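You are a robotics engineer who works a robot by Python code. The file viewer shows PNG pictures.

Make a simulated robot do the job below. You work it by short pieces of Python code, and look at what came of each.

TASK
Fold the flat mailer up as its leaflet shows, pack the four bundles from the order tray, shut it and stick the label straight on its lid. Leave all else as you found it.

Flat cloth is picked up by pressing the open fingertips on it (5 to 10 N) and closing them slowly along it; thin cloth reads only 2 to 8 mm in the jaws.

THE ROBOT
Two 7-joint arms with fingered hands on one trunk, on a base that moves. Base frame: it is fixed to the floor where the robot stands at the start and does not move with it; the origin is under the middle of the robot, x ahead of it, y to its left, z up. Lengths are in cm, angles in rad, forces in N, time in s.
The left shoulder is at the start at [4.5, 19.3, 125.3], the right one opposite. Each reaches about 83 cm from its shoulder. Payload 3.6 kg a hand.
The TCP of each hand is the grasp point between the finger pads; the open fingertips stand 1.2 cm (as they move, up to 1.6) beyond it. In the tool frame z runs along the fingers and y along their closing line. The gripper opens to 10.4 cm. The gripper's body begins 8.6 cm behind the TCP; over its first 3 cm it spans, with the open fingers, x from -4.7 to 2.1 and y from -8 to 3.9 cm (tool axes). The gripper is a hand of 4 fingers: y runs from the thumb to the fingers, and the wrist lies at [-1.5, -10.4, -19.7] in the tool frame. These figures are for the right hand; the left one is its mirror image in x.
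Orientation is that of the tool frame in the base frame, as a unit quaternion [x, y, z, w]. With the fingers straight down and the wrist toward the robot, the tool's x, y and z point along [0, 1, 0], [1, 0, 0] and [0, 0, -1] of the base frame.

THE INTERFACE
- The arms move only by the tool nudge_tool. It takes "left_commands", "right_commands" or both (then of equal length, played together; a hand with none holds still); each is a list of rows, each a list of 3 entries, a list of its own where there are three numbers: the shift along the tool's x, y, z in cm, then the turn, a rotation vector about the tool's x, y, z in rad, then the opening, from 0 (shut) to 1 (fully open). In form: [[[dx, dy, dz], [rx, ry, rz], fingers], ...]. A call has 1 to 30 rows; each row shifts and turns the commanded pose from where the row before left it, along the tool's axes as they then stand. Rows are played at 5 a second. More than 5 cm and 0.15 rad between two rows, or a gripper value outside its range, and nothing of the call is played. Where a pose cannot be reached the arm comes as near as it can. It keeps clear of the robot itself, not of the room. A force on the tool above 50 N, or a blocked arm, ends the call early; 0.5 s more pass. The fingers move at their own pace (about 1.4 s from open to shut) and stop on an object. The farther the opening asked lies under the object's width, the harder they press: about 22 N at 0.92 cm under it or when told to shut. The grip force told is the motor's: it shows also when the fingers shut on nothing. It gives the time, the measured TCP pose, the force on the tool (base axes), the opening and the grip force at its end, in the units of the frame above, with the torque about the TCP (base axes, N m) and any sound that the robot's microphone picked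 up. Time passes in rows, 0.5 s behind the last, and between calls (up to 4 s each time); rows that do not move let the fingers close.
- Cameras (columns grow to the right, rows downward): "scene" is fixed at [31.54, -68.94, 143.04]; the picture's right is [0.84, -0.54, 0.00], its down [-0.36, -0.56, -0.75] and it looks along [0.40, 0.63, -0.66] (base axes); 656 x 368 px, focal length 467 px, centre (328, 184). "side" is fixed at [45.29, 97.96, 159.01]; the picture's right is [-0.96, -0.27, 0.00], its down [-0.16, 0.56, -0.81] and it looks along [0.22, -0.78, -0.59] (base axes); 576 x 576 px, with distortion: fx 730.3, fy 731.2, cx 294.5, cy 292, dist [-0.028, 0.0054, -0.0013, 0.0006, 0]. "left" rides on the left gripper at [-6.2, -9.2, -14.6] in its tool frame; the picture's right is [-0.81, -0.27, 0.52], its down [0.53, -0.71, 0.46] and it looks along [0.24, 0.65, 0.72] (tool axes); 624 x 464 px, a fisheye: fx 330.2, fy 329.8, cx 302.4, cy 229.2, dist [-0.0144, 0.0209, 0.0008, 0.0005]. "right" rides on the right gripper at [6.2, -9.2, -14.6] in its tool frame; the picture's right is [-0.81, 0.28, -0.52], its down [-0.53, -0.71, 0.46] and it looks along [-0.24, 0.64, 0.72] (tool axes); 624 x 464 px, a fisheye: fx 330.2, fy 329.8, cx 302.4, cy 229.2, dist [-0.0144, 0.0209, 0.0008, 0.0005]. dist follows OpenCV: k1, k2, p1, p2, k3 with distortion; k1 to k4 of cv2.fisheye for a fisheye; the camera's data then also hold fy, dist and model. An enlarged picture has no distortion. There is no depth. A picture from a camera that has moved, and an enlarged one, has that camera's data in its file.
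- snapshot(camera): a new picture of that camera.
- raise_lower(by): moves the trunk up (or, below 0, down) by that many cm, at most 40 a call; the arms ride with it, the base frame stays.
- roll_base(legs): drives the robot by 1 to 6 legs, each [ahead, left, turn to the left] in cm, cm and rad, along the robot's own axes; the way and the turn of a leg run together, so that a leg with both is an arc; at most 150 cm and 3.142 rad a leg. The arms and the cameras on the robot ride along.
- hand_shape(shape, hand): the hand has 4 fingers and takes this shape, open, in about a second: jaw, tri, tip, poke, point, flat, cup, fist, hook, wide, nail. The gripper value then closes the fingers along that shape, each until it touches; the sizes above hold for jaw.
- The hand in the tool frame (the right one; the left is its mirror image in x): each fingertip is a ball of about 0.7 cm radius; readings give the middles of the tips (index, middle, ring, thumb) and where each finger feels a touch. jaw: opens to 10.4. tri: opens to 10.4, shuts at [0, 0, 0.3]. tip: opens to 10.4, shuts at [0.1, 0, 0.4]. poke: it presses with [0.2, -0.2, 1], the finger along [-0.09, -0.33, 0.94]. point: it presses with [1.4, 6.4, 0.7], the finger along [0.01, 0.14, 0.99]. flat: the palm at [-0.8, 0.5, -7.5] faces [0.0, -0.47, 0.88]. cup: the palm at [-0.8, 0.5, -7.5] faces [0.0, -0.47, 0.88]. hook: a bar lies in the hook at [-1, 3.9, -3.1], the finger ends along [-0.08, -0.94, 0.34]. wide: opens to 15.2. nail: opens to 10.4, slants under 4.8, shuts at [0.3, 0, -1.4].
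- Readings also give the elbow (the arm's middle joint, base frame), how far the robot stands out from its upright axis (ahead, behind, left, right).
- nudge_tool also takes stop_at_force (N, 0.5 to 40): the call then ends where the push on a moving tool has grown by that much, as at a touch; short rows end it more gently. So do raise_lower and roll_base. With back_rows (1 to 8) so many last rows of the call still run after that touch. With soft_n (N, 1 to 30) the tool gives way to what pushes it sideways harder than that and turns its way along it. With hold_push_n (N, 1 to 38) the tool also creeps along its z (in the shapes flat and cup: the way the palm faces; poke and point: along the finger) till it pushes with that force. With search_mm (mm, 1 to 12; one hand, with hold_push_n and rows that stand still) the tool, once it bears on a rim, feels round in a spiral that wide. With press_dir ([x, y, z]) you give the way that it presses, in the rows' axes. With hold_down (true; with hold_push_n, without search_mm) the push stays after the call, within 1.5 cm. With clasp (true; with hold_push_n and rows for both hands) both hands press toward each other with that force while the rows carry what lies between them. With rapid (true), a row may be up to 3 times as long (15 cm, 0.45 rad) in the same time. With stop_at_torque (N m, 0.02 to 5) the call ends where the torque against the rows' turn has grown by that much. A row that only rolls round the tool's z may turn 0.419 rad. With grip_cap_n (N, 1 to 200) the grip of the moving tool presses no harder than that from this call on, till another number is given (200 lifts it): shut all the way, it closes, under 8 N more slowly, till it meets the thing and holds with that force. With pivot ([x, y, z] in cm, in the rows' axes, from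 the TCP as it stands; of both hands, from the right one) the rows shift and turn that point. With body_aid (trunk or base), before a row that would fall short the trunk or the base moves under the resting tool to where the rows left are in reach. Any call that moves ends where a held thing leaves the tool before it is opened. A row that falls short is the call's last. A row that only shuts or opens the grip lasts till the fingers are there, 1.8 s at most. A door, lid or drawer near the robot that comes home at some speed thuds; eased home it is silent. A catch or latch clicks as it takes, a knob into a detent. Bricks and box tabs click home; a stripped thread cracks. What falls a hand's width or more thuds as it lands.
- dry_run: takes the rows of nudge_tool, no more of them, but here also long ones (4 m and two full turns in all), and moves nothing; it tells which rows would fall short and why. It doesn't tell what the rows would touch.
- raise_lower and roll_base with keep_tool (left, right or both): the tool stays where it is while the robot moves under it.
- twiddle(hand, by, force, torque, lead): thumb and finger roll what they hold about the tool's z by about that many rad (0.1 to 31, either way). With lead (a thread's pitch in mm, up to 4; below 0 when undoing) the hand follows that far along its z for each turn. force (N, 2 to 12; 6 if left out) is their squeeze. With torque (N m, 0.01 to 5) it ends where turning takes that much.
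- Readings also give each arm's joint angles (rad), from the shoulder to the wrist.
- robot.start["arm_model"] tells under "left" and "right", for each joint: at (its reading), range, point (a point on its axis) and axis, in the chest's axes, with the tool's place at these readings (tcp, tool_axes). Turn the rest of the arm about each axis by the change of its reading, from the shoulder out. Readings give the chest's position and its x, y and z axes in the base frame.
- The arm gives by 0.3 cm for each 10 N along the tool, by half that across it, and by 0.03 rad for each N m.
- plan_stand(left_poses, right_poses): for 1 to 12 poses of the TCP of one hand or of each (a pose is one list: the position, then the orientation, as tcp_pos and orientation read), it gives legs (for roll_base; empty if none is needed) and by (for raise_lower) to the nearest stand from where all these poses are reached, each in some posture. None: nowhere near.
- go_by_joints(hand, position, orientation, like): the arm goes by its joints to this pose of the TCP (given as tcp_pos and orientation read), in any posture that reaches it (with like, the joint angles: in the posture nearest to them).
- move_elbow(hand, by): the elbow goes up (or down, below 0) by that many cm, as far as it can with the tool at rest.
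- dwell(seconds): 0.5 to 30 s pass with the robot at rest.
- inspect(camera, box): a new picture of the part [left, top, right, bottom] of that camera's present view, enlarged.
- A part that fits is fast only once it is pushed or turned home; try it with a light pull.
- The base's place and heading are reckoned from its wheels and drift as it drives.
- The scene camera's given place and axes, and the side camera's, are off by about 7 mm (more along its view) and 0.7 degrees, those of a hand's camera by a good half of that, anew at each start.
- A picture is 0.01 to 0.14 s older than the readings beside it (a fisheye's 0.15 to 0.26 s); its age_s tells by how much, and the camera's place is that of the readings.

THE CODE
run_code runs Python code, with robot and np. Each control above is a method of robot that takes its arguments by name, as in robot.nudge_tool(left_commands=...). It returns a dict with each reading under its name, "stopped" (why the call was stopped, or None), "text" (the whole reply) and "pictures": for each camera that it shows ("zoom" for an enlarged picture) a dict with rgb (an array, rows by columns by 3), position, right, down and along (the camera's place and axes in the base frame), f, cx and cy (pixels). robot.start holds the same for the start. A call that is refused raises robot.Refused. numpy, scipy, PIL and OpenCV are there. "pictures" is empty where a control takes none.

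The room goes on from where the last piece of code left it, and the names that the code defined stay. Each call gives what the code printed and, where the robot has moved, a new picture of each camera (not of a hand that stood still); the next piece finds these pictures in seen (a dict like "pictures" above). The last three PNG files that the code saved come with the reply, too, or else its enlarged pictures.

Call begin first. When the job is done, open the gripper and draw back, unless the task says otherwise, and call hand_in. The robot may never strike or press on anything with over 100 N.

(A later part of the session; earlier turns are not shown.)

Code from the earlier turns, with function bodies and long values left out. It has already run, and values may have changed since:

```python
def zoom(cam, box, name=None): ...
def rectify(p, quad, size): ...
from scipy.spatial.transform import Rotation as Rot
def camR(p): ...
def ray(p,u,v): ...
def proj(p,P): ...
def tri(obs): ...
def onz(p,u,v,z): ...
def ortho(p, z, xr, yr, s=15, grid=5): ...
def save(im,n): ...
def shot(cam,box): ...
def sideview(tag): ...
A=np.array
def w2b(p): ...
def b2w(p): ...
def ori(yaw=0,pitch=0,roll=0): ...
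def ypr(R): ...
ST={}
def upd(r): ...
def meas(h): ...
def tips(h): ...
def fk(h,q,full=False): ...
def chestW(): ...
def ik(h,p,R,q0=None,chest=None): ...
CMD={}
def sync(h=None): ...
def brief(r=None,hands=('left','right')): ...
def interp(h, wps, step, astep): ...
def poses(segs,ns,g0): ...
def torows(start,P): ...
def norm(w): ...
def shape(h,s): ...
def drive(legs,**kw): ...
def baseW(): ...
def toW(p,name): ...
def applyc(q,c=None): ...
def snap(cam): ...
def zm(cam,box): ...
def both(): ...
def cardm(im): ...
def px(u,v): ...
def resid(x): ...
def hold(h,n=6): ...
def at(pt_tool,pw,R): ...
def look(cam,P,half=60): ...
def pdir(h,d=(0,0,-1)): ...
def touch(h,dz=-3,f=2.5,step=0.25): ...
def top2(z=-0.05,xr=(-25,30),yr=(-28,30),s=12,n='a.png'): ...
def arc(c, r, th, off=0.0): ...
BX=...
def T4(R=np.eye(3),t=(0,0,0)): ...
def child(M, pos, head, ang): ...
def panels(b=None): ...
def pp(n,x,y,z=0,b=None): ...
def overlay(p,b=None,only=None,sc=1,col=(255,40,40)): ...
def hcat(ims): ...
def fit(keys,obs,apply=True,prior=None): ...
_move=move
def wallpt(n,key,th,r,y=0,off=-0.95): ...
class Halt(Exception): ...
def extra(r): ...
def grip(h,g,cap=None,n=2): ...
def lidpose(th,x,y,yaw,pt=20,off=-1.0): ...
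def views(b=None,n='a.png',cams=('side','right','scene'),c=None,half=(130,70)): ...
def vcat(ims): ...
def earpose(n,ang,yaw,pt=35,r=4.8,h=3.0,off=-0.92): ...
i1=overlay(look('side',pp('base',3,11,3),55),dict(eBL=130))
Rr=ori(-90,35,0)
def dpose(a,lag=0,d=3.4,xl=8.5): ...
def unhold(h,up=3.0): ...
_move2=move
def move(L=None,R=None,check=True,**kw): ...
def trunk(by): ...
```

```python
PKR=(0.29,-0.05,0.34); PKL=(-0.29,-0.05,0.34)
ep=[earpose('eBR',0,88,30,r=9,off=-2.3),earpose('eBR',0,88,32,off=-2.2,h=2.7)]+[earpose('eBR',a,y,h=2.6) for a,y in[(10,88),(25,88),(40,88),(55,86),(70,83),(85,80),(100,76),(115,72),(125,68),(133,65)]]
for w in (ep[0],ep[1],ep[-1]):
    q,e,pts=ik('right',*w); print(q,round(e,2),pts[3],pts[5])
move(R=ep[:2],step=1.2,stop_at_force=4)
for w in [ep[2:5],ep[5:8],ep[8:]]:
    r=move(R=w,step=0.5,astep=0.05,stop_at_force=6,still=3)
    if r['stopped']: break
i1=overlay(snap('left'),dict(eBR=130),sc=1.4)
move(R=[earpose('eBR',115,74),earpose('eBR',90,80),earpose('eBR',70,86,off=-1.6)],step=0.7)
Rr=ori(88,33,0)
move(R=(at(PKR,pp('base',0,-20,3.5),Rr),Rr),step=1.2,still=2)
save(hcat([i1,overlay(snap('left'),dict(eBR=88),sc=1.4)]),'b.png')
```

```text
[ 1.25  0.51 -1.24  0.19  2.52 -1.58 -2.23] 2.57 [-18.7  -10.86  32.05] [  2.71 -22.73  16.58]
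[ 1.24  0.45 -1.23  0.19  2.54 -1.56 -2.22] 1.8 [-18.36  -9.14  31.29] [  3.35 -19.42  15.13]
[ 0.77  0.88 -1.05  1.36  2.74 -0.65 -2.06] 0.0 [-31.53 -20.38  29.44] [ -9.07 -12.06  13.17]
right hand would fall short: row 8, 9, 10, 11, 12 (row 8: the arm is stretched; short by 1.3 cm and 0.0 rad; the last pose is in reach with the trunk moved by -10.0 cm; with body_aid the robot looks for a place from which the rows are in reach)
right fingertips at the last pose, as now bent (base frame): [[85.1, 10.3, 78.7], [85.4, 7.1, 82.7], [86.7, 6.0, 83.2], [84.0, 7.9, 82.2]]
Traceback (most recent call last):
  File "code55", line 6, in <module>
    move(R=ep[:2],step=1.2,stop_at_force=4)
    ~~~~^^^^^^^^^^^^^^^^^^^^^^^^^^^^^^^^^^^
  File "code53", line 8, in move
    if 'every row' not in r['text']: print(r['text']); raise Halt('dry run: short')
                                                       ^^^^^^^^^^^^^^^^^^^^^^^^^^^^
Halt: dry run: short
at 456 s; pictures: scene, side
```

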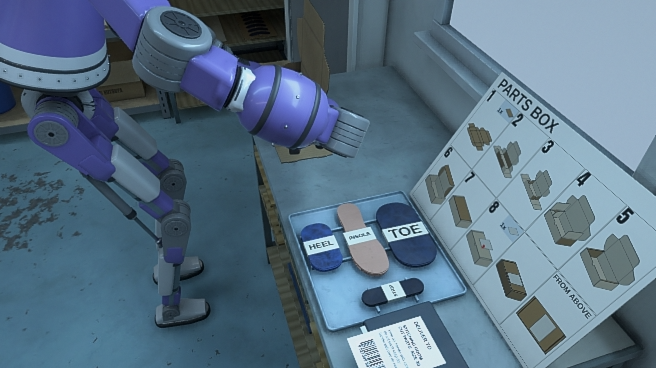

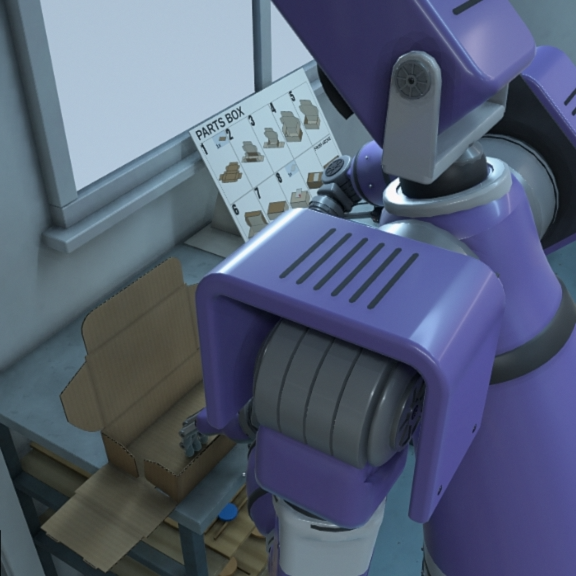

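```python
trunk(-6); brief()
hold('left',12)
move(R=ep[:2],step=1.2,stop_at_force=4)
for w in [ep[2:5],ep[5:8],ep[8:]]:
    r=move(R=w,step=0.5,astep=0.05,stop_at_force=6,still=3)
    if r['stopped']: break
i1=overlay(snap('left'),dict(eBR=130),sc=1.4)
move(R=[earpose('eBR',115,74),earpose('eBR',90,80),earpose('eBR',70,86,off=-1.6)],step=0.7)
Rr=ori(88,33,0)
move(R=(at(PKR,pp('base',0,-20,3.5),Rr),Rr),step=1.2,still=2)
save(hcat([i1,overlay(snap('left'),dict(eBR=88),sc=1.4)]),'b.png')
```

```text
chest [-41.51  21.22  43.21] None
L [-11.88  16.4    0.8 ] ypr [-1.  6.  0.] F [-2.8 -0.9 10.2] w 8.18 gf 0.1 dcmd [0. 0. 0.] {'touch': [None, [0.92, 4.98, 1.15], None, None]}
R [ -5.13 -13.76   8.97] ypr [85. 25. -0.] F [ 0.  -0.5 -0.2] w 0.0 gf 0.0 dcmd [0. 0. 0.] 
L [-11.89  16.42   0.78] ypr [-1.  6.  0.] F [-1.9 -0.2 11.7] w 8.18 gf 0.1 dcmd [0. 0. 0.] {'touch': [None, [0.87, 4.98, 1.13], None, None]}
R [ 4.22 -0.86  2.55] ypr [88. 32. -0.] F [0.6 0.2 0.1] w 0.0 gf 0.0 dcmd [-0.01  0.01  0.12] 
R [-0.4  -0.2   2.82] ypr [88. 35.  0.] F [ 0.9 -0.4  0.2] w 0.0 gf 0.1 dcmd [ 0.05 -0.03  0.07] {'touch': [[0.56, 0.42, 0.78], None, None, None]}
R [-2.71  2.57  2.9 ] ypr [80. 35.  0.] F [ 0.  -1.2  0.1] w 0.0 gf 0.0 dcmd [0.08 0.15 0.15] {'touch': [[0.48, 0.43, 1.03], None, None, None]}
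R [-2.21  6.54  2.86] ypr [65. 35.  0.] F [-0.7 -0.7  0.6] w 0.0 gf 0.0 dcmd [0.17 0.04 0.15] {'touch': [[-0.37, 0.65, 1.07], None, None, None]}
R [-1.92  0.95  3.15] ypr [86. 35.  0.] F [-0.8 -0.7 -0.4] w 0.0 gf 0.0 dcmd [ 0.03 -0.03  0.25] 
R [-4.98 -5.11  3.9 ] ypr [88. 33.  0.] F [-0.6  0.   0.1] w 0.0 gf 0.1 dcmd [ 0.06  0.21 -0.27]
at 480 s; pictures: scene, right, side, b.png
```

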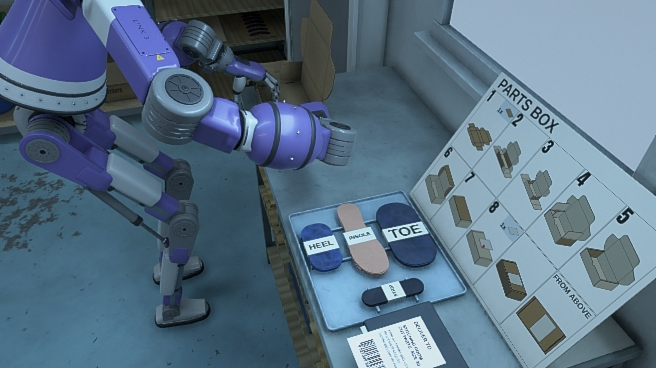

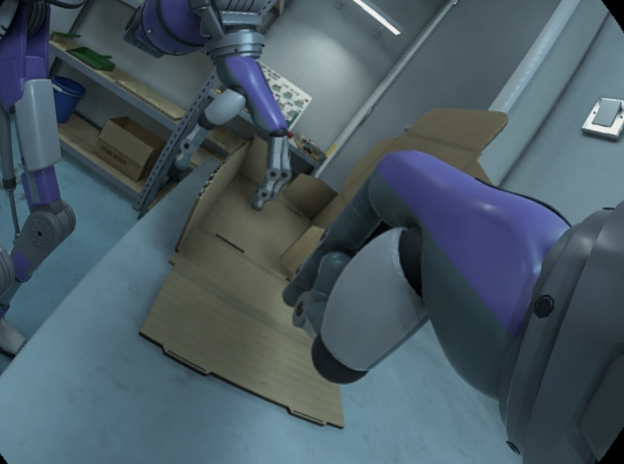

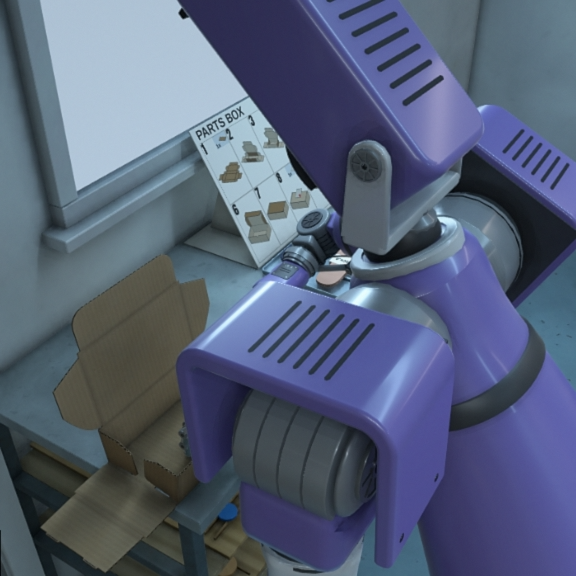

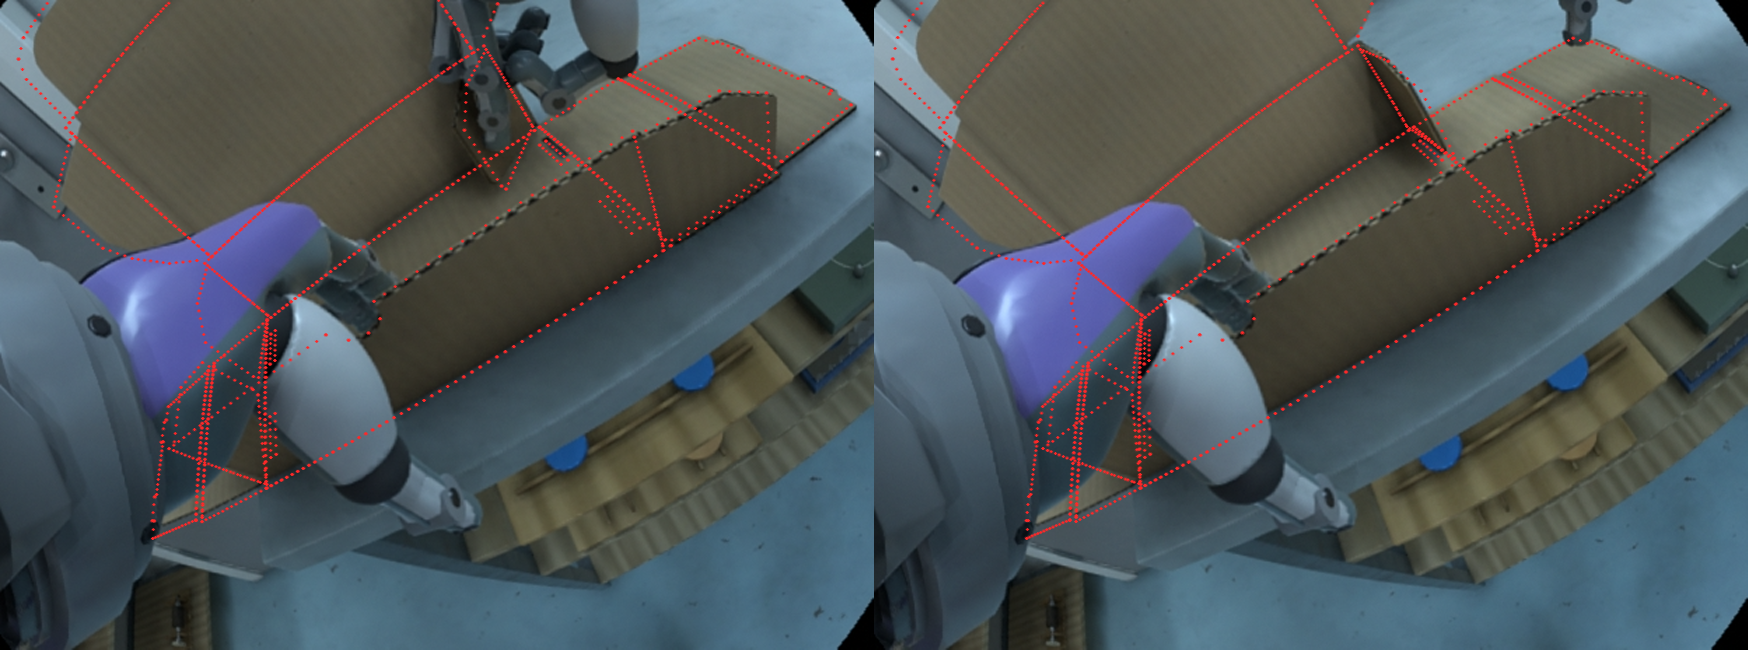

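```python
BX.update(eBR=89,B=82,lid=0)
ep=[earpose('eFR',0,88,r=9.5,off=-2.3),earpose('eFR',0,88,off=-2.3,h=2.6)]+[earpose('eFR',a,y,h=2.6) for a,y in[(10,88),(25,88),(40,88),(55,88),(70,90),(85,92),(100,94),(115,96),(124,98),(132,98)]]
move(R=ep[:2],step=1.2,stop_at_force=4)
for w in [ep[2:5],ep[5:8],ep[8:]]:
    r=move(R=w,step=0.5,astep=0.05,stop_at_force=6,still=3)
    if r['stopped']: break
i1=overlay(snap('left'),dict(eFR=130),sc=1.4)
move(R=[earpose('eFR',115,96),earpose('eFR',90,92),earpose('eFR',70,88,off=-1.6)],step=0.7)
Rr=ori(88,33,0)
move(R=[(at(PKR,pp('base',-1,-20,3.5),Rr),Rr),((-8,-9,12),ori(70,5,0))],step=1.4,still=2)
BX['eFR']=88
save(hcat([i1,overlay(snap('left'),sc=1.4)]),'b.png')
views(None,'a.png',cams=('side','right','scene'))
```

```text
R [-13.92  -0.21   2.42] ypr [88. 35.  0.] F [0.9 0.6 0.3] w 0.0 gf 0.0 dcmd [-0.03 -0.24  0.14] 
R [-9.34 -0.01  2.83] ypr [88. 35. -0.] F [-0.8 -0.6  0.1] w 0.0 gf 0.1 dcmd [ 0.07 -0.02  0.06] {'touch': [[-0.34, 0.35, 1.09], None, None, None]}
R [-6.96  2.79  3.12] ypr [92. 35.  0.] F [-0.1 -0.5  0.2] w 0.0 gf 0.2 dcmd [ 0.09  0.09 -0.07] {'touch': [[0.04, 0.66, 0.69], None, None, None]}
R [-7.22  6.45  2.95] ypr [98. 35. -0.] F [ 0.5 -0.6 -0. ] w 0.0 gf 0.0 dcmd [-0.07  0.33  0.06] {'touch': [[0.6, 0.44, 0.4], None, None, None]}
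R [-7.68  1.05  3.29] ypr [88. 35. -0.] F [-0.1  1.  -0.2] w 0.0 gf 0.0 dcmd [-0.01  0.01  0.11] 
R [-7.98 -9.25 12.01] ypr [70.  5. -0.] F [ 0.3 -0.  -0.7] w 0.0 gf 0.0 dcmd [-0.02  0.25 -0.01]
at 501 s; pictures: scene, right, side, b.png, a.png
```

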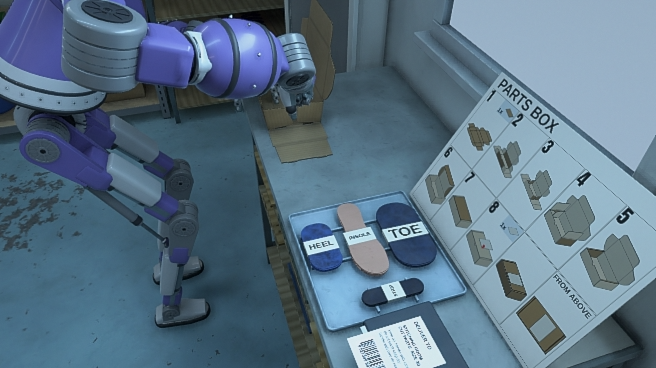

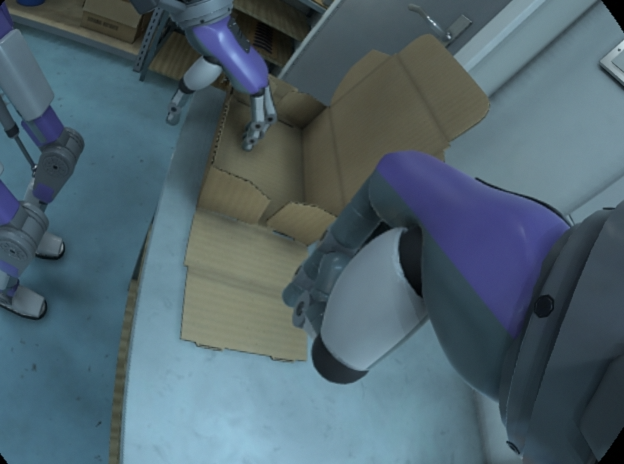

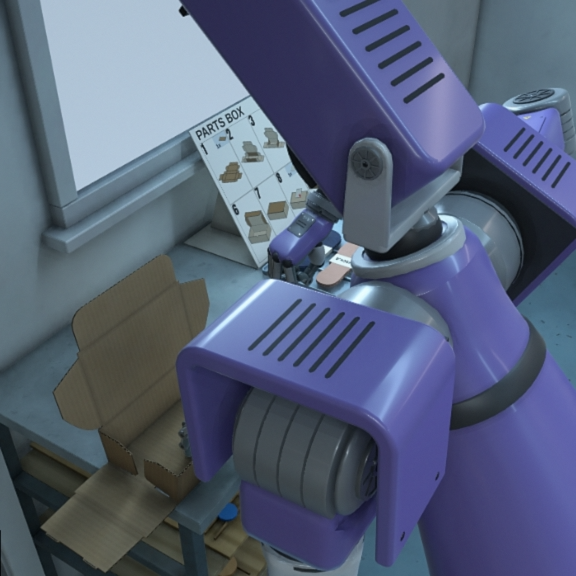

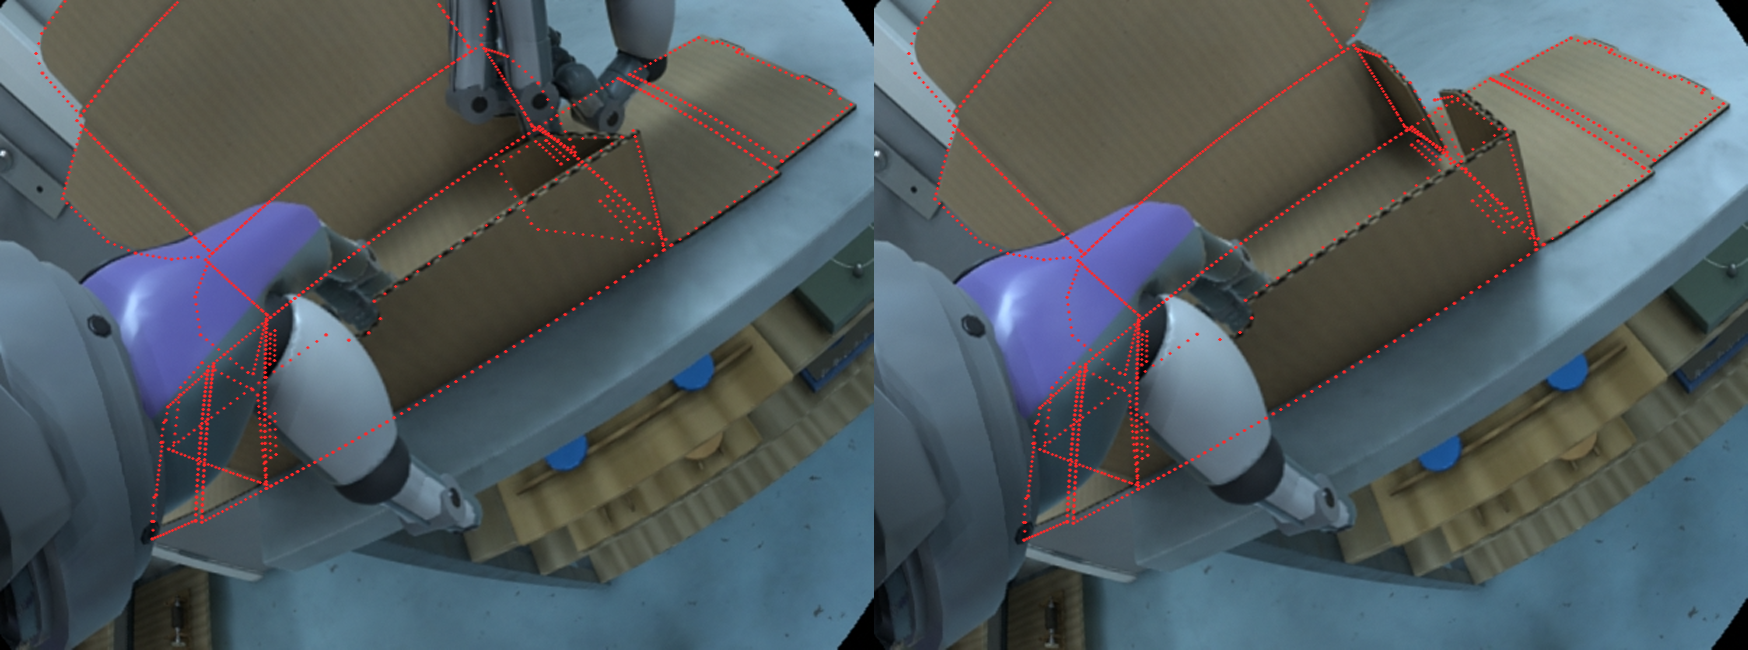

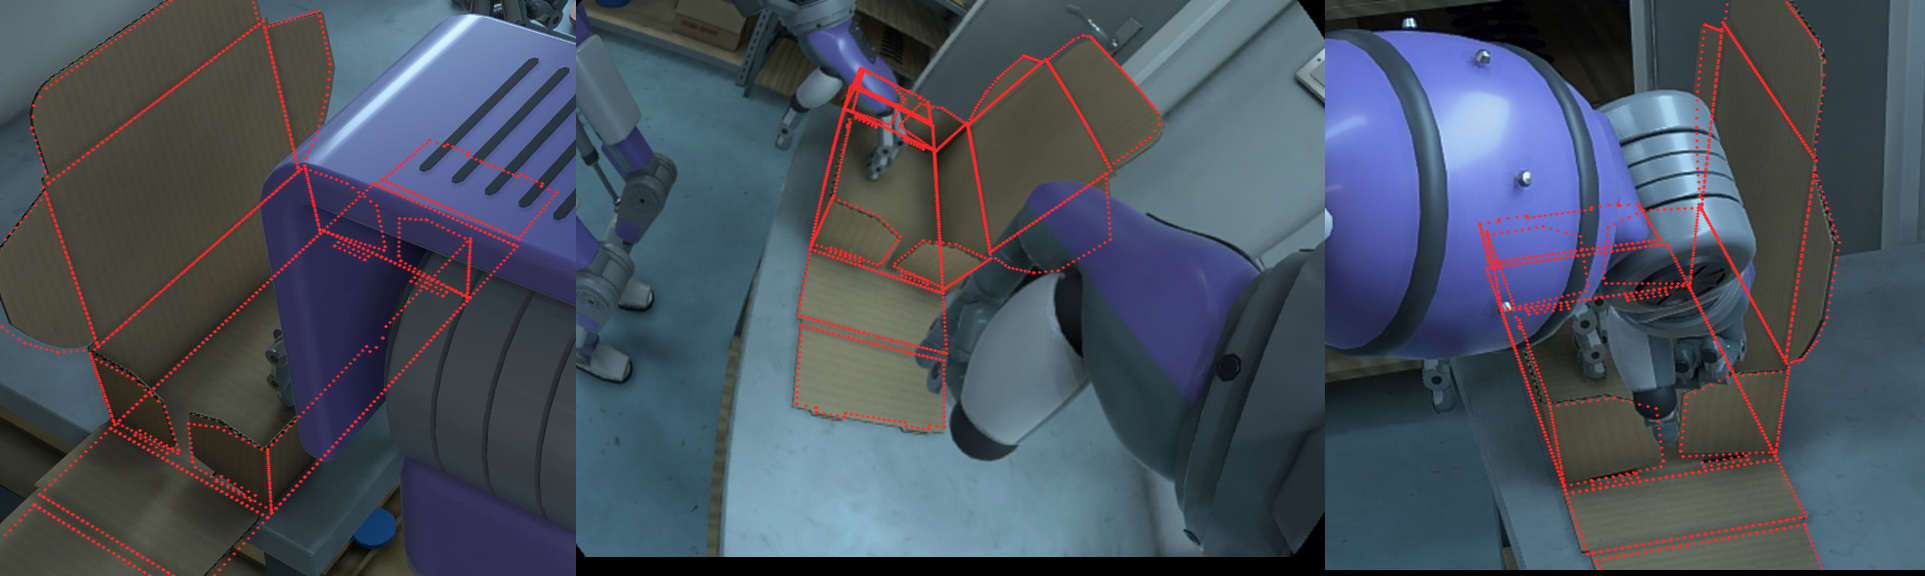

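```python
BX.update(eFR=85)
unhold('left',3.2)
move(R=((-18,-10,8),ori(25,10,0)),step=1.8)
shape('right','flat'); upd(robot.dwell(seconds=1)); print(ST['right_fingertips'])
IFR=tuple(ST['right_fingertips'][0])
Rr=ori(8,21,0)
move(R=[(at(IFR,pp('base',-9.5,-19.5,5),Rr),Rr),(at(IFR,pp('base',-9.0,-19.5,1.6),Rr),Rr)],step=1.2,stop_at_force=4,still=2); print(tips('right'))
pw=pp('F',3.7,-2.6,0)
move(L=(pw+[0,0,0.3],ori(-11,0,0),0.4),step=0.6,still=3)
grip('left',0,cap=14)
views(None,'a.png',cams=('side','right','scene'))
```

```text
L [-11.92  16.36   3.19] ypr [-0.  4. -0.] F [ 0.2  0.4 -0.4] w 8.21 gf 0.0 dcmd [0. 0. 0.] 
R [-18.04  -9.85   8.18] ypr [25. 10. -0.] F [ 0.4 -0.1 -0.3] w 0.0 gf 0.1 dcmd [ 0.04 -0.15 -0.18] 
[[1.26, 9.59, -2.51], [-1.0, 10.61, -1.88], [-3.34, 9.59, -2.36], [3.68, 5.76, -4.66]]
R [-21.83  -6.69  -4.38] ypr [ 8. 21. -0.] F [-0.  -0.3  0.1] w 9.61 gf 0.1 dcmd [-0.16  0.29  0.02] 
[[-14.02  -4.36   1.4 ]
 [-12.55  -6.44   1.18]
 [-13.34  -8.91   1.26]
 [-18.85  -2.16   2.07]]
L [-11.71  18.1    3.72] ypr [-11.  -0.   0.] F [ 0.2  0.3 -0.1] w 4.02 gf 0.1 dcmd [ 0.11 -0.09  0.09] 
L [-11.72  18.08   3.72] ypr [-11.  -0.   0.] F [-0.   0.1  0.2] w 0.02 gf 14.4 dcmd [ 0.12 -0.08  0.09] {'touch': [[-0.73, 0.3, 0.43], [1.06, -0.1, 0.47], [2.66, -0.42, 0.12], [-0.02, -0.17, 0.24]]}
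at 516 s; pictures: scene, right, left, side, a.png
```

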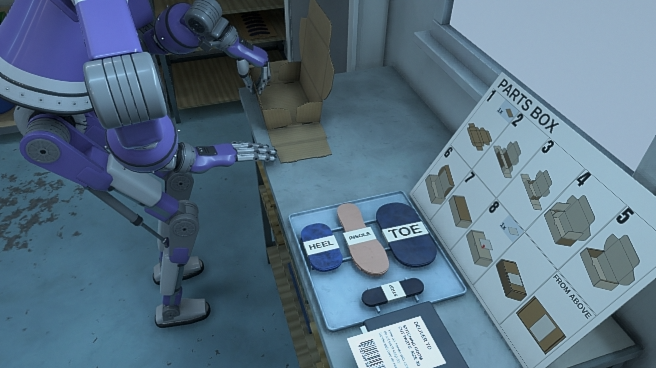

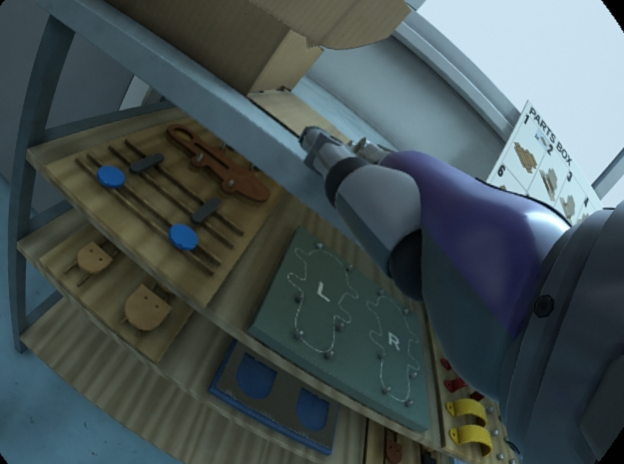

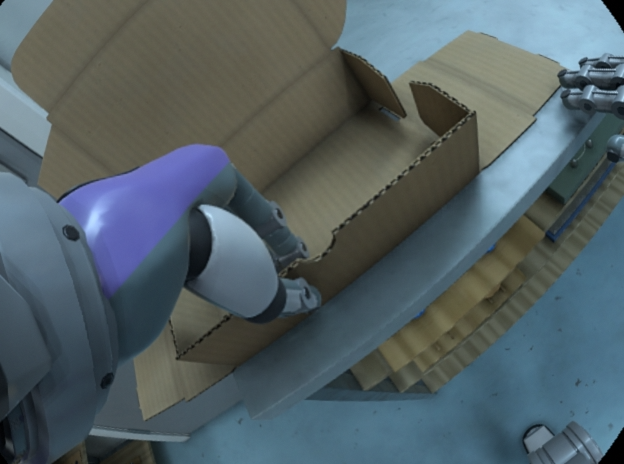

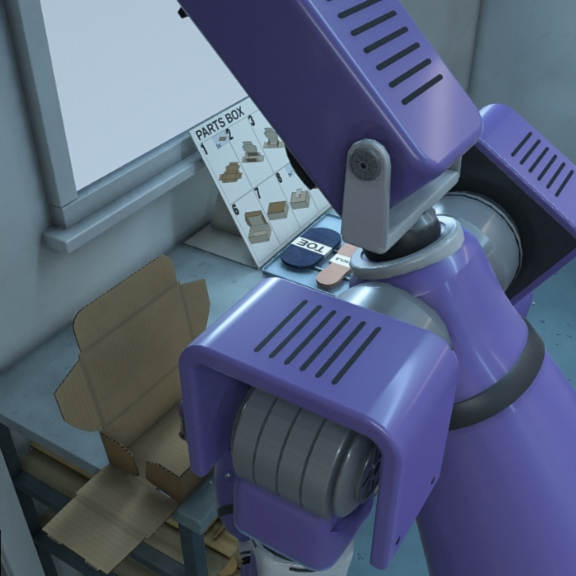

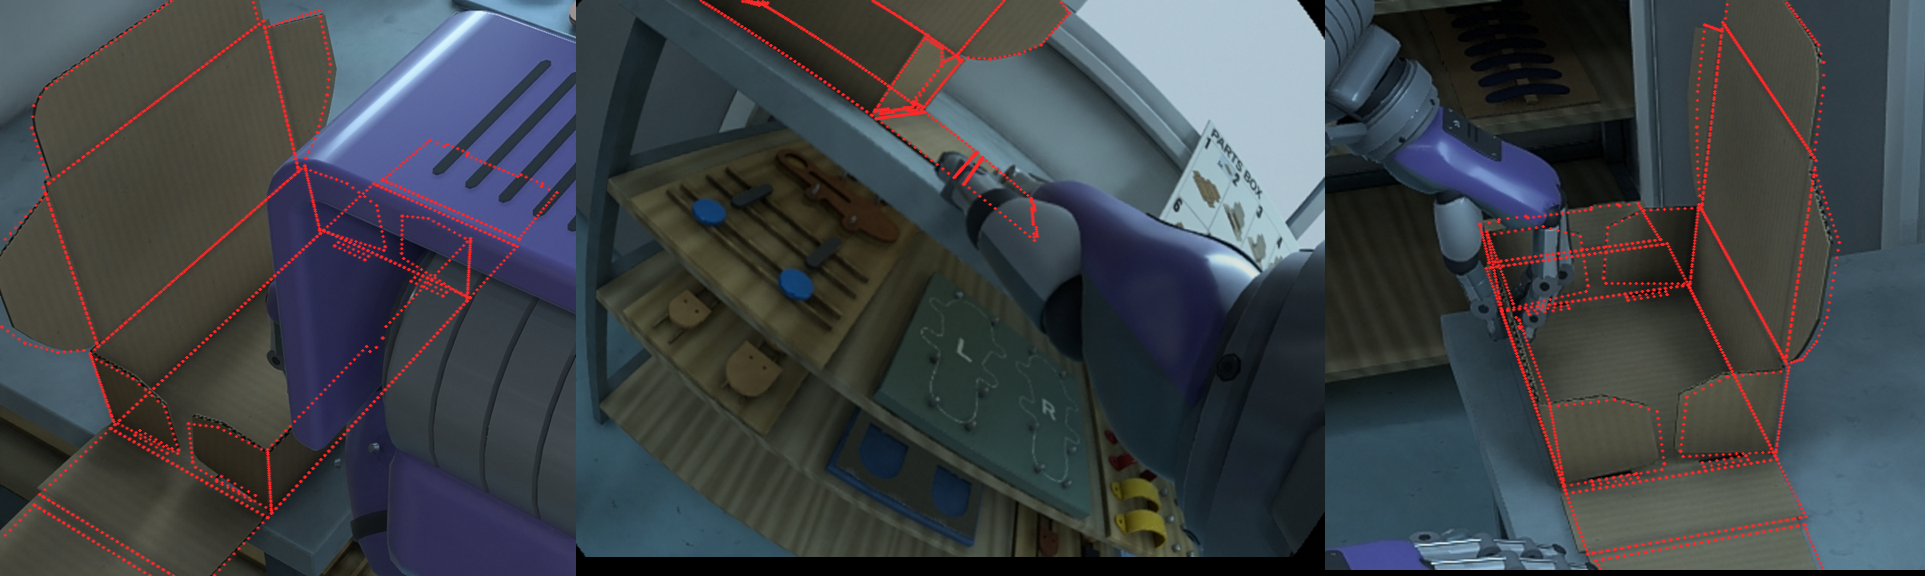

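```python
def rotabout(pose,c,axis,deg):
    Rm=Rot.from_rotvec(np.radians(deg)*A(axis,float)/np.linalg.norm(axis)).as_matrix(); return (A(c)+Rm@(pose[0]-A(c)),Rm@pose[1])
P0=CMD['left']; cB=pp('base',6.65,0,-0.15); ax=pp('base',0,1)-pp('base',0,0)
r=move(L=[rotabout(P0,cB,ax,a) for a in(5,10,14.5)],step=0.4,astep=0.04,stop_at_force=6,still=2)
views('none','a.png',cams=('left','right','scene'))
```

```text
L [-10.18  18.08   7.07] ypr [-11. -14.  -2.] F [-0.   0.1  0.1] w 0.02 gf 14.1 dcmd [ 0.05 -0.1   0.  ] {'touch': [[-0.79, 0.27, 0.49], [1.05, -0.2, 0.38], [2.59, -0.64, 0.1], [-0.01, -0.25, 0.26]]}
at 519 s; pictures: scene, left, side, a.png
```

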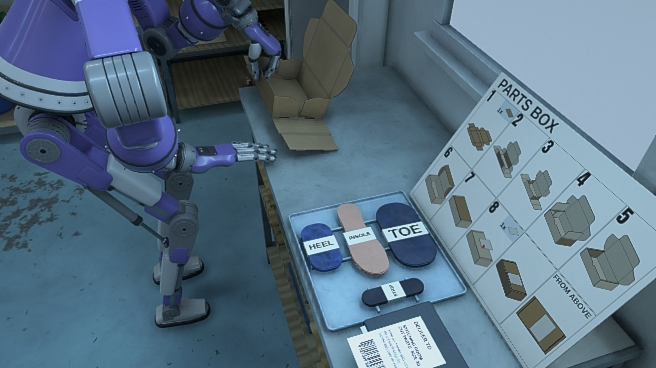

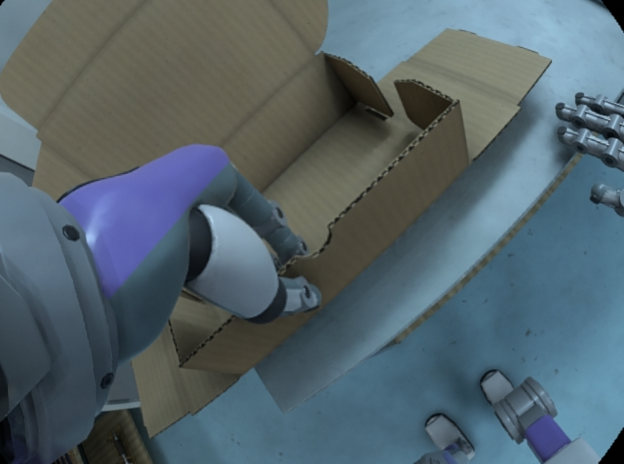

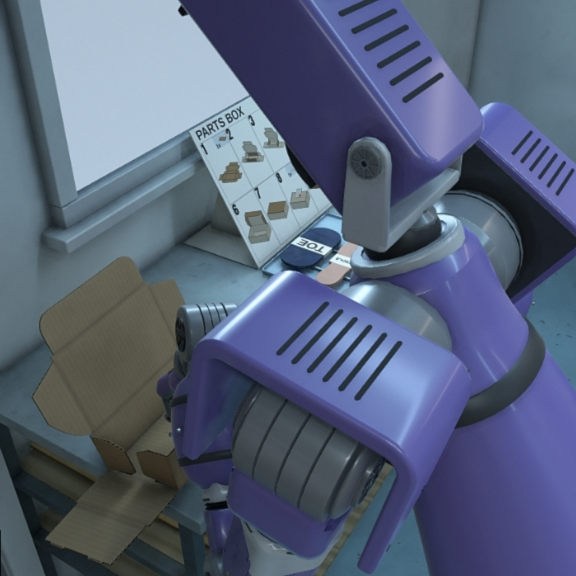

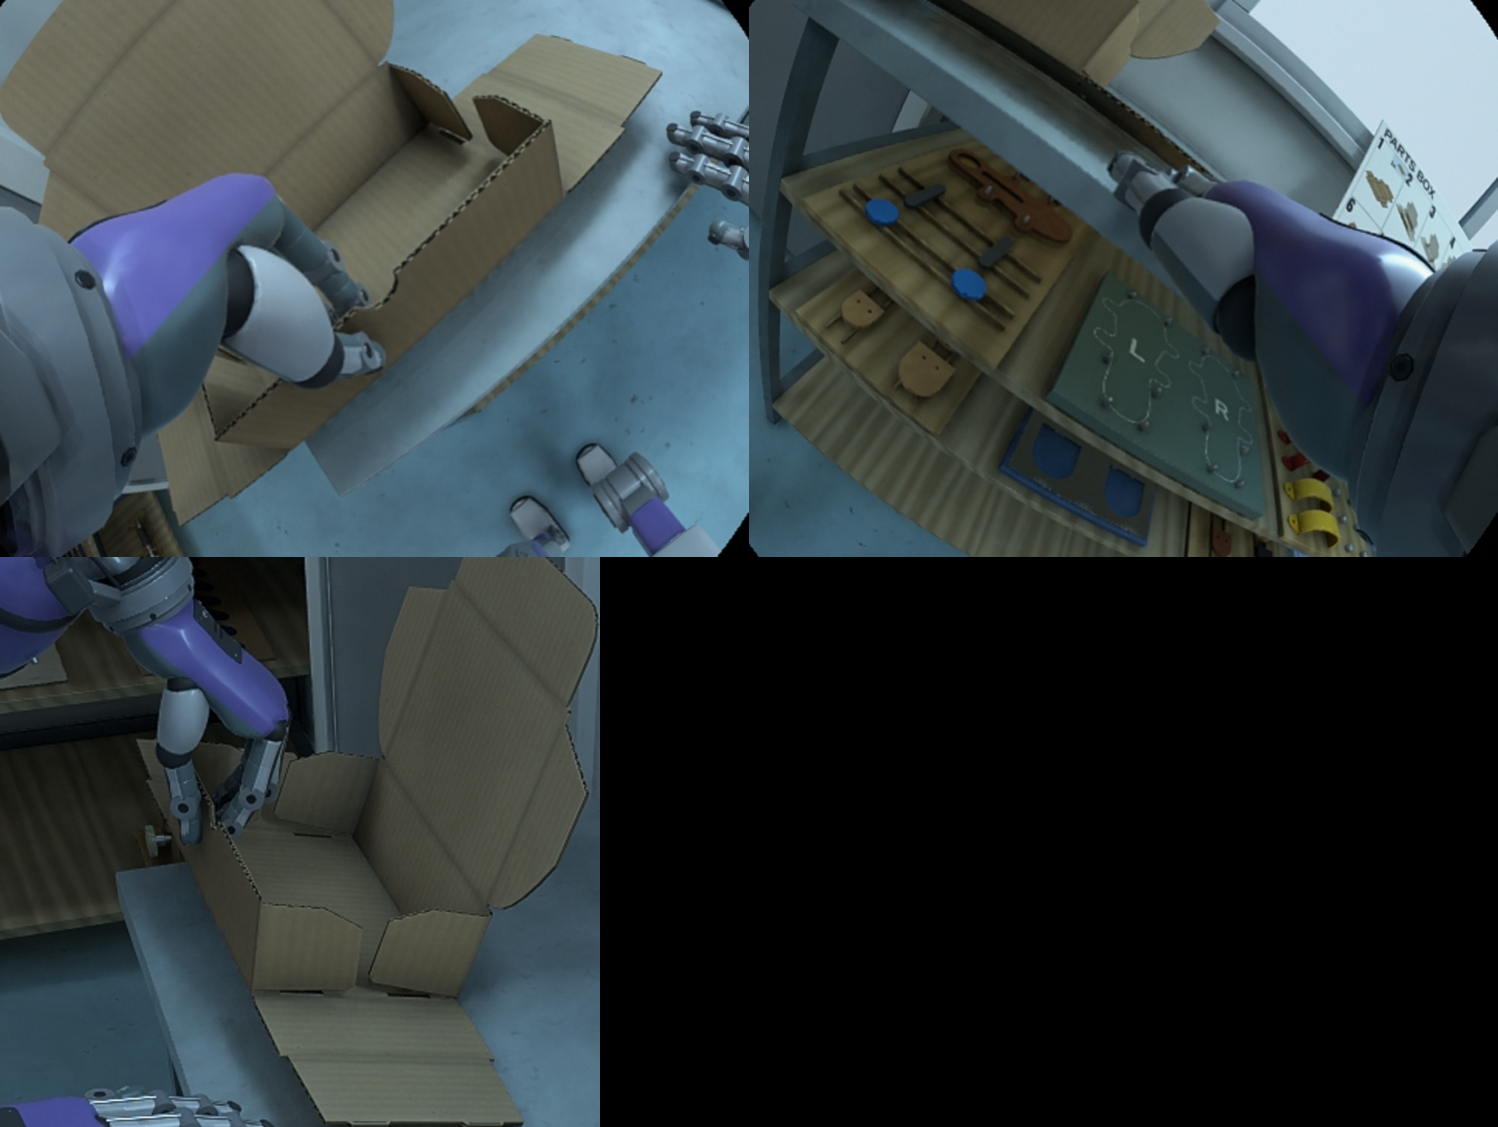

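```python
p=CMD['right'][0]
r=move(R=[(p+[0,0,-0.35],None),(p+[4.4,0,-0.35],None)],step=0.5,stop_at_force=4); print(tips('right'))
if not r['stopped']:
    move(L=[rotabout(P0,cB,ax,a) for a in(10,5,0.5)],step=0.4,astep=0.04,stop_at_force=8,still=2)
    hold('left',6)
    brief()
    views(dict(sR=18),'a.png',cams=('left','scene','side'))
```

```text
R [-17.57  -6.16  -4.9 ] ypr [ 8. 21. -0.] F [ 0.1 -1.  -0.2] w 9.61 gf 0.0 dcmd [-0.02 -0.25  0.19] 
[[ -9.74  -3.82   0.86]
 [ -8.27  -5.9    0.63]
 [ -9.07  -8.37   0.72]
 [-14.57  -1.63   1.53]]
L [-11.64  17.99   4.07] ypr [-11.  -1.  -0.] F [ 0.5 -0.5  1.3] w 0.02 gf 13.6 dcmd [ 0.08  0.02 -0.14] {'touch': [[-0.82, 0.26, 0.41], [0.94, -0.25, 0.36], [2.59, -0.63, 0.01], [0.03, -0.29, 0.29]]}
L [-11.6   17.93   3.74] ypr [-11.  -0.  -0.] F [-0.1 -0.2  3.5] w 0.02 gf 14.1 dcmd [0. 0. 0.] {'touch': [[-0.79, 0.26, 0.37], [0.9, -0.15, 0.4], [2.58, -0.62, -0.08], [0.08, -0.24, 0.21]]}
L [-11.6   17.93   3.74] ypr [-11.  -0.  -0.] F [-0.1 -0.2  3.5] w 0.02 gf 14.1 dcmd [0. 0. 0.] {'touch': [[-0.79, 0.26, 0.37], [0.9, -0.15, 0.4], [2.58, -0.62, -0.08], [0.08, -0.24, 0.21]]}
R [-17.57  -6.13  -4.92] ypr [ 8. 21.  0.] F [-0.2  0.1 -1. ] w 9.61 gf 0.0 dcmd [-0.02 -0.27  0.21] {'touch': [[1.64, 9.98, -2.95], None, None, None]}
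at 526 s; pictures: scene, right, left, side, a.png
```

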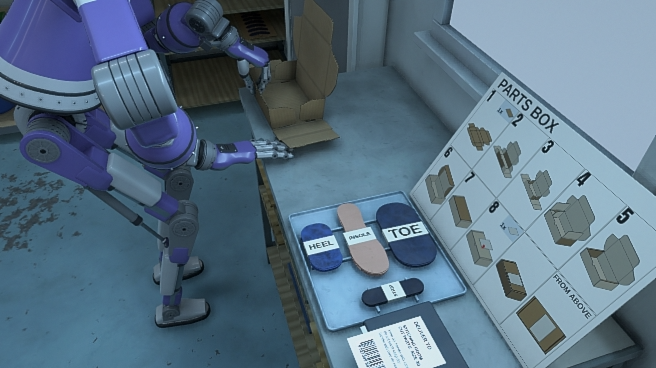

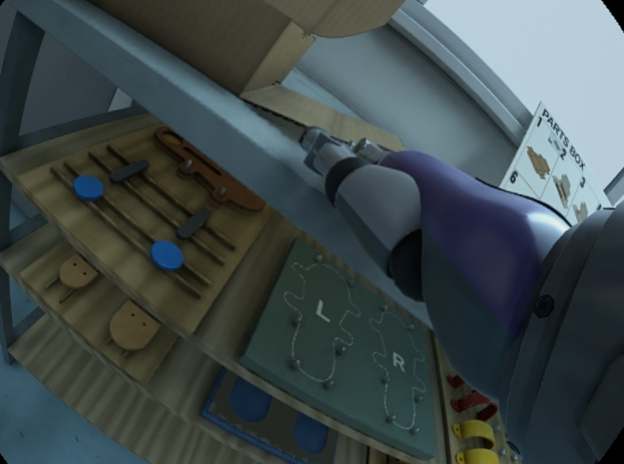

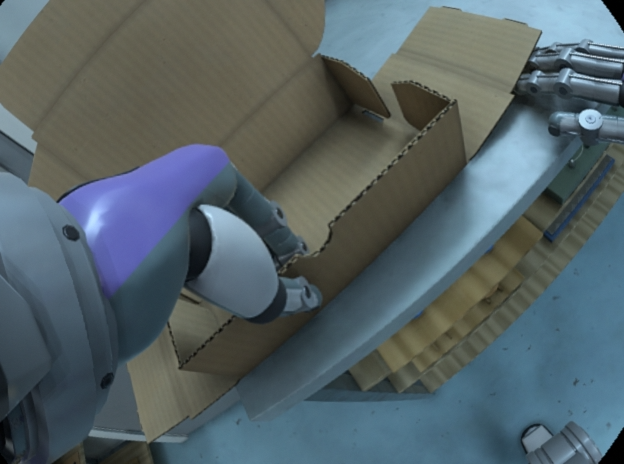

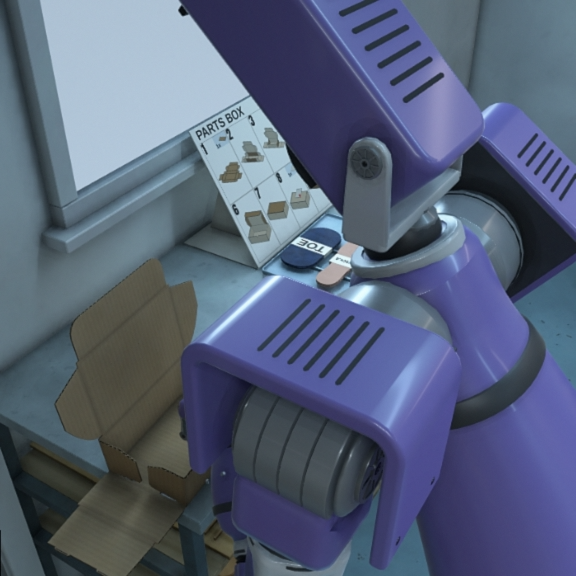

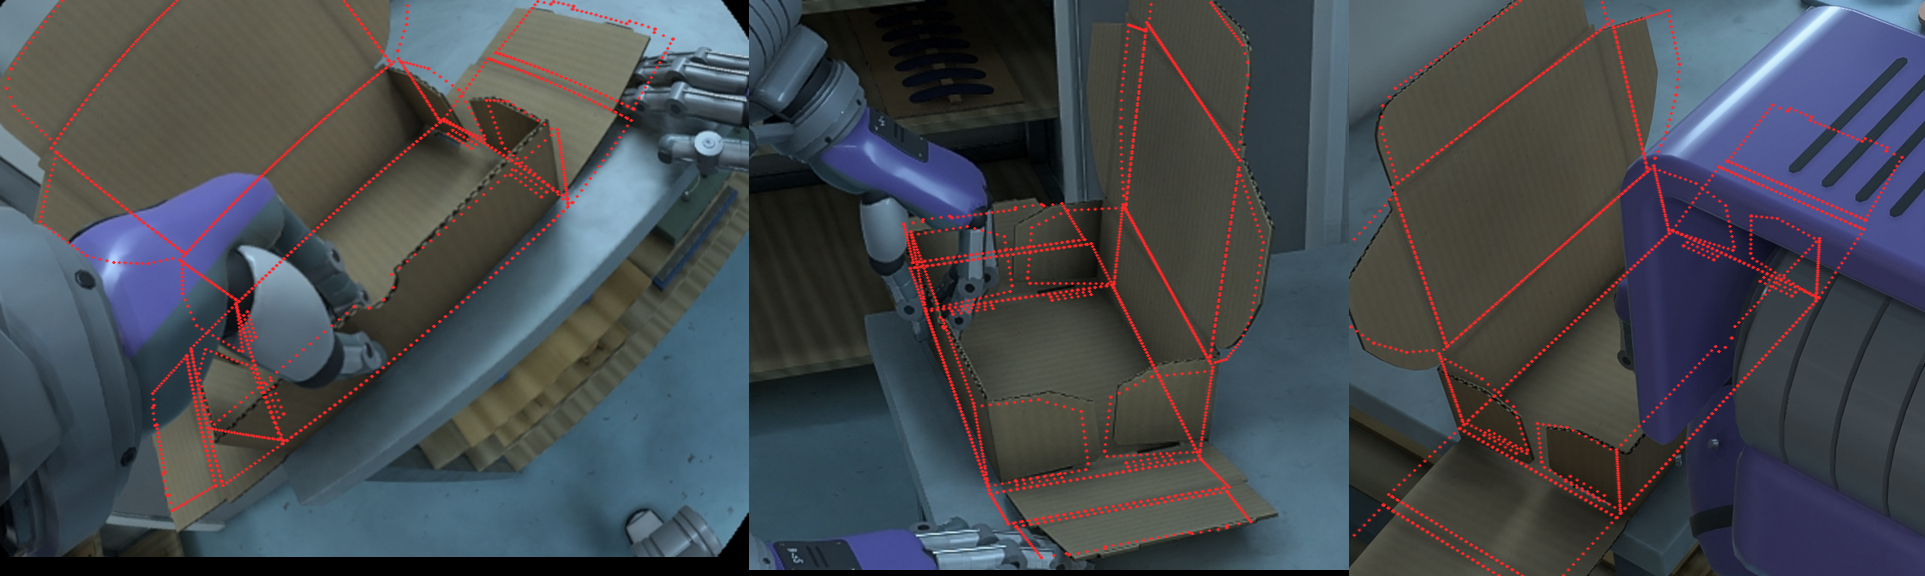

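```python
BX.update(u=-4.7,v=15.8,yaw=3.3)
sync('left'); P0=(CMD['left'][0]+[0,0,0.15],ori(-11,0,0)); cB=pp('base',6.65,0,-0.15); ax=pp('base',0,1)-pp('base',0,0)
move(L=[rotabout(P0,cB,ax,a) for a in(5,10,16)],step=0.4,astep=0.04,stop_at_force=8,still=1,keep=True)
Rr=ori(8,30,0)
move(R=[(at(IFR,(-9.7,-4.3,1.15),Rr),Rr),(at(IFR,(-6.6,-4.3,1.15),Rr),Rr)],step=0.4,astep=0.04,stop_at_force=4); print(tips('right'))
if not ST['stopped']:
    move(L=[rotabout(P0,cB,ax,a) for a in(10,5,0.5)],step=0.4,astep=0.04,stop_at_force=8,still=2)
    hold('left',9)
    brief()
    views(dict(sR=18),'a.png',cams=('left','scene','side'))
```

```text
L [-9.92 18.07  7.14] ypr [-11. -16.  -4.] F [ 0.  -0.1  0.2] w 0.02 gf 13.6 dcmd [-0.   -0.04  0.28] {'touch': [[-0.76, 0.24, 0.43], [0.91, -0.21, 0.42], [2.58, -0.61, 0.1], [0.05, -0.37, 0.32]]}
R [-13.43  -6.52  -5.72] ypr [ 8. 30. -0.] F [-0.7 -1.1 -0.2] w 9.61 gf 0.0 dcmd [ 0.02 -0.01 -0.1 ] 
[[ -6.64  -4.31   1.19]
 [ -5.07  -6.42   1.22]
 [ -5.92  -8.8    1.14]
 [-11.53  -2.09   1.19]]
L [-11.6   17.97   4.01] ypr [-11.  -1.  -0.] F [ 0.8 -0.7  3.4] w 0.02 gf 14.4 dcmd [ 0.04 -0.04 -0.  ] {'touch': [[-0.76, 0.32, 0.33], [0.81, -0.23, 0.37], [2.56, -0.63, -0.07], [-0.08, -0.27, 0.24]]}
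L [-11.61  17.85   3.78] ypr [-11.  -0.  -0.] F [-0.  -1.1  6. ] w 0.02 gf 13.9 dcmd [0. 0. 0.] {'touch': [[-0.74, 0.14, 0.4], [0.82, -0.21, 0.31], [2.61, -0.73, 0.02], [0.0, -0.31, 0.34]]}
L [-11.61  17.85   3.78] ypr [-11.  -0.  -0.] F [-0.  -1.1  6. ] w 0.02 gf 13.9 dcmd [0. 0. 0.] {'touch': [[-0.74, 0.14, 0.4], [0.82, -0.21, 0.31], [2.61, -0.73, 0.02], [0.0, -0.31, 0.34]]}
R [-13.46  -6.67  -5.66] ypr [ 8. 30. -0.] F [ 0.  -0.3 -1. ] w 0.0 gf 0.0 dcmd [ 0.05  0.14 -0.16] {'touch': [None, [-0.79, 7.96, -5.4], None, None]}
at 536 s; pictures: scene, right, side, a.png
```

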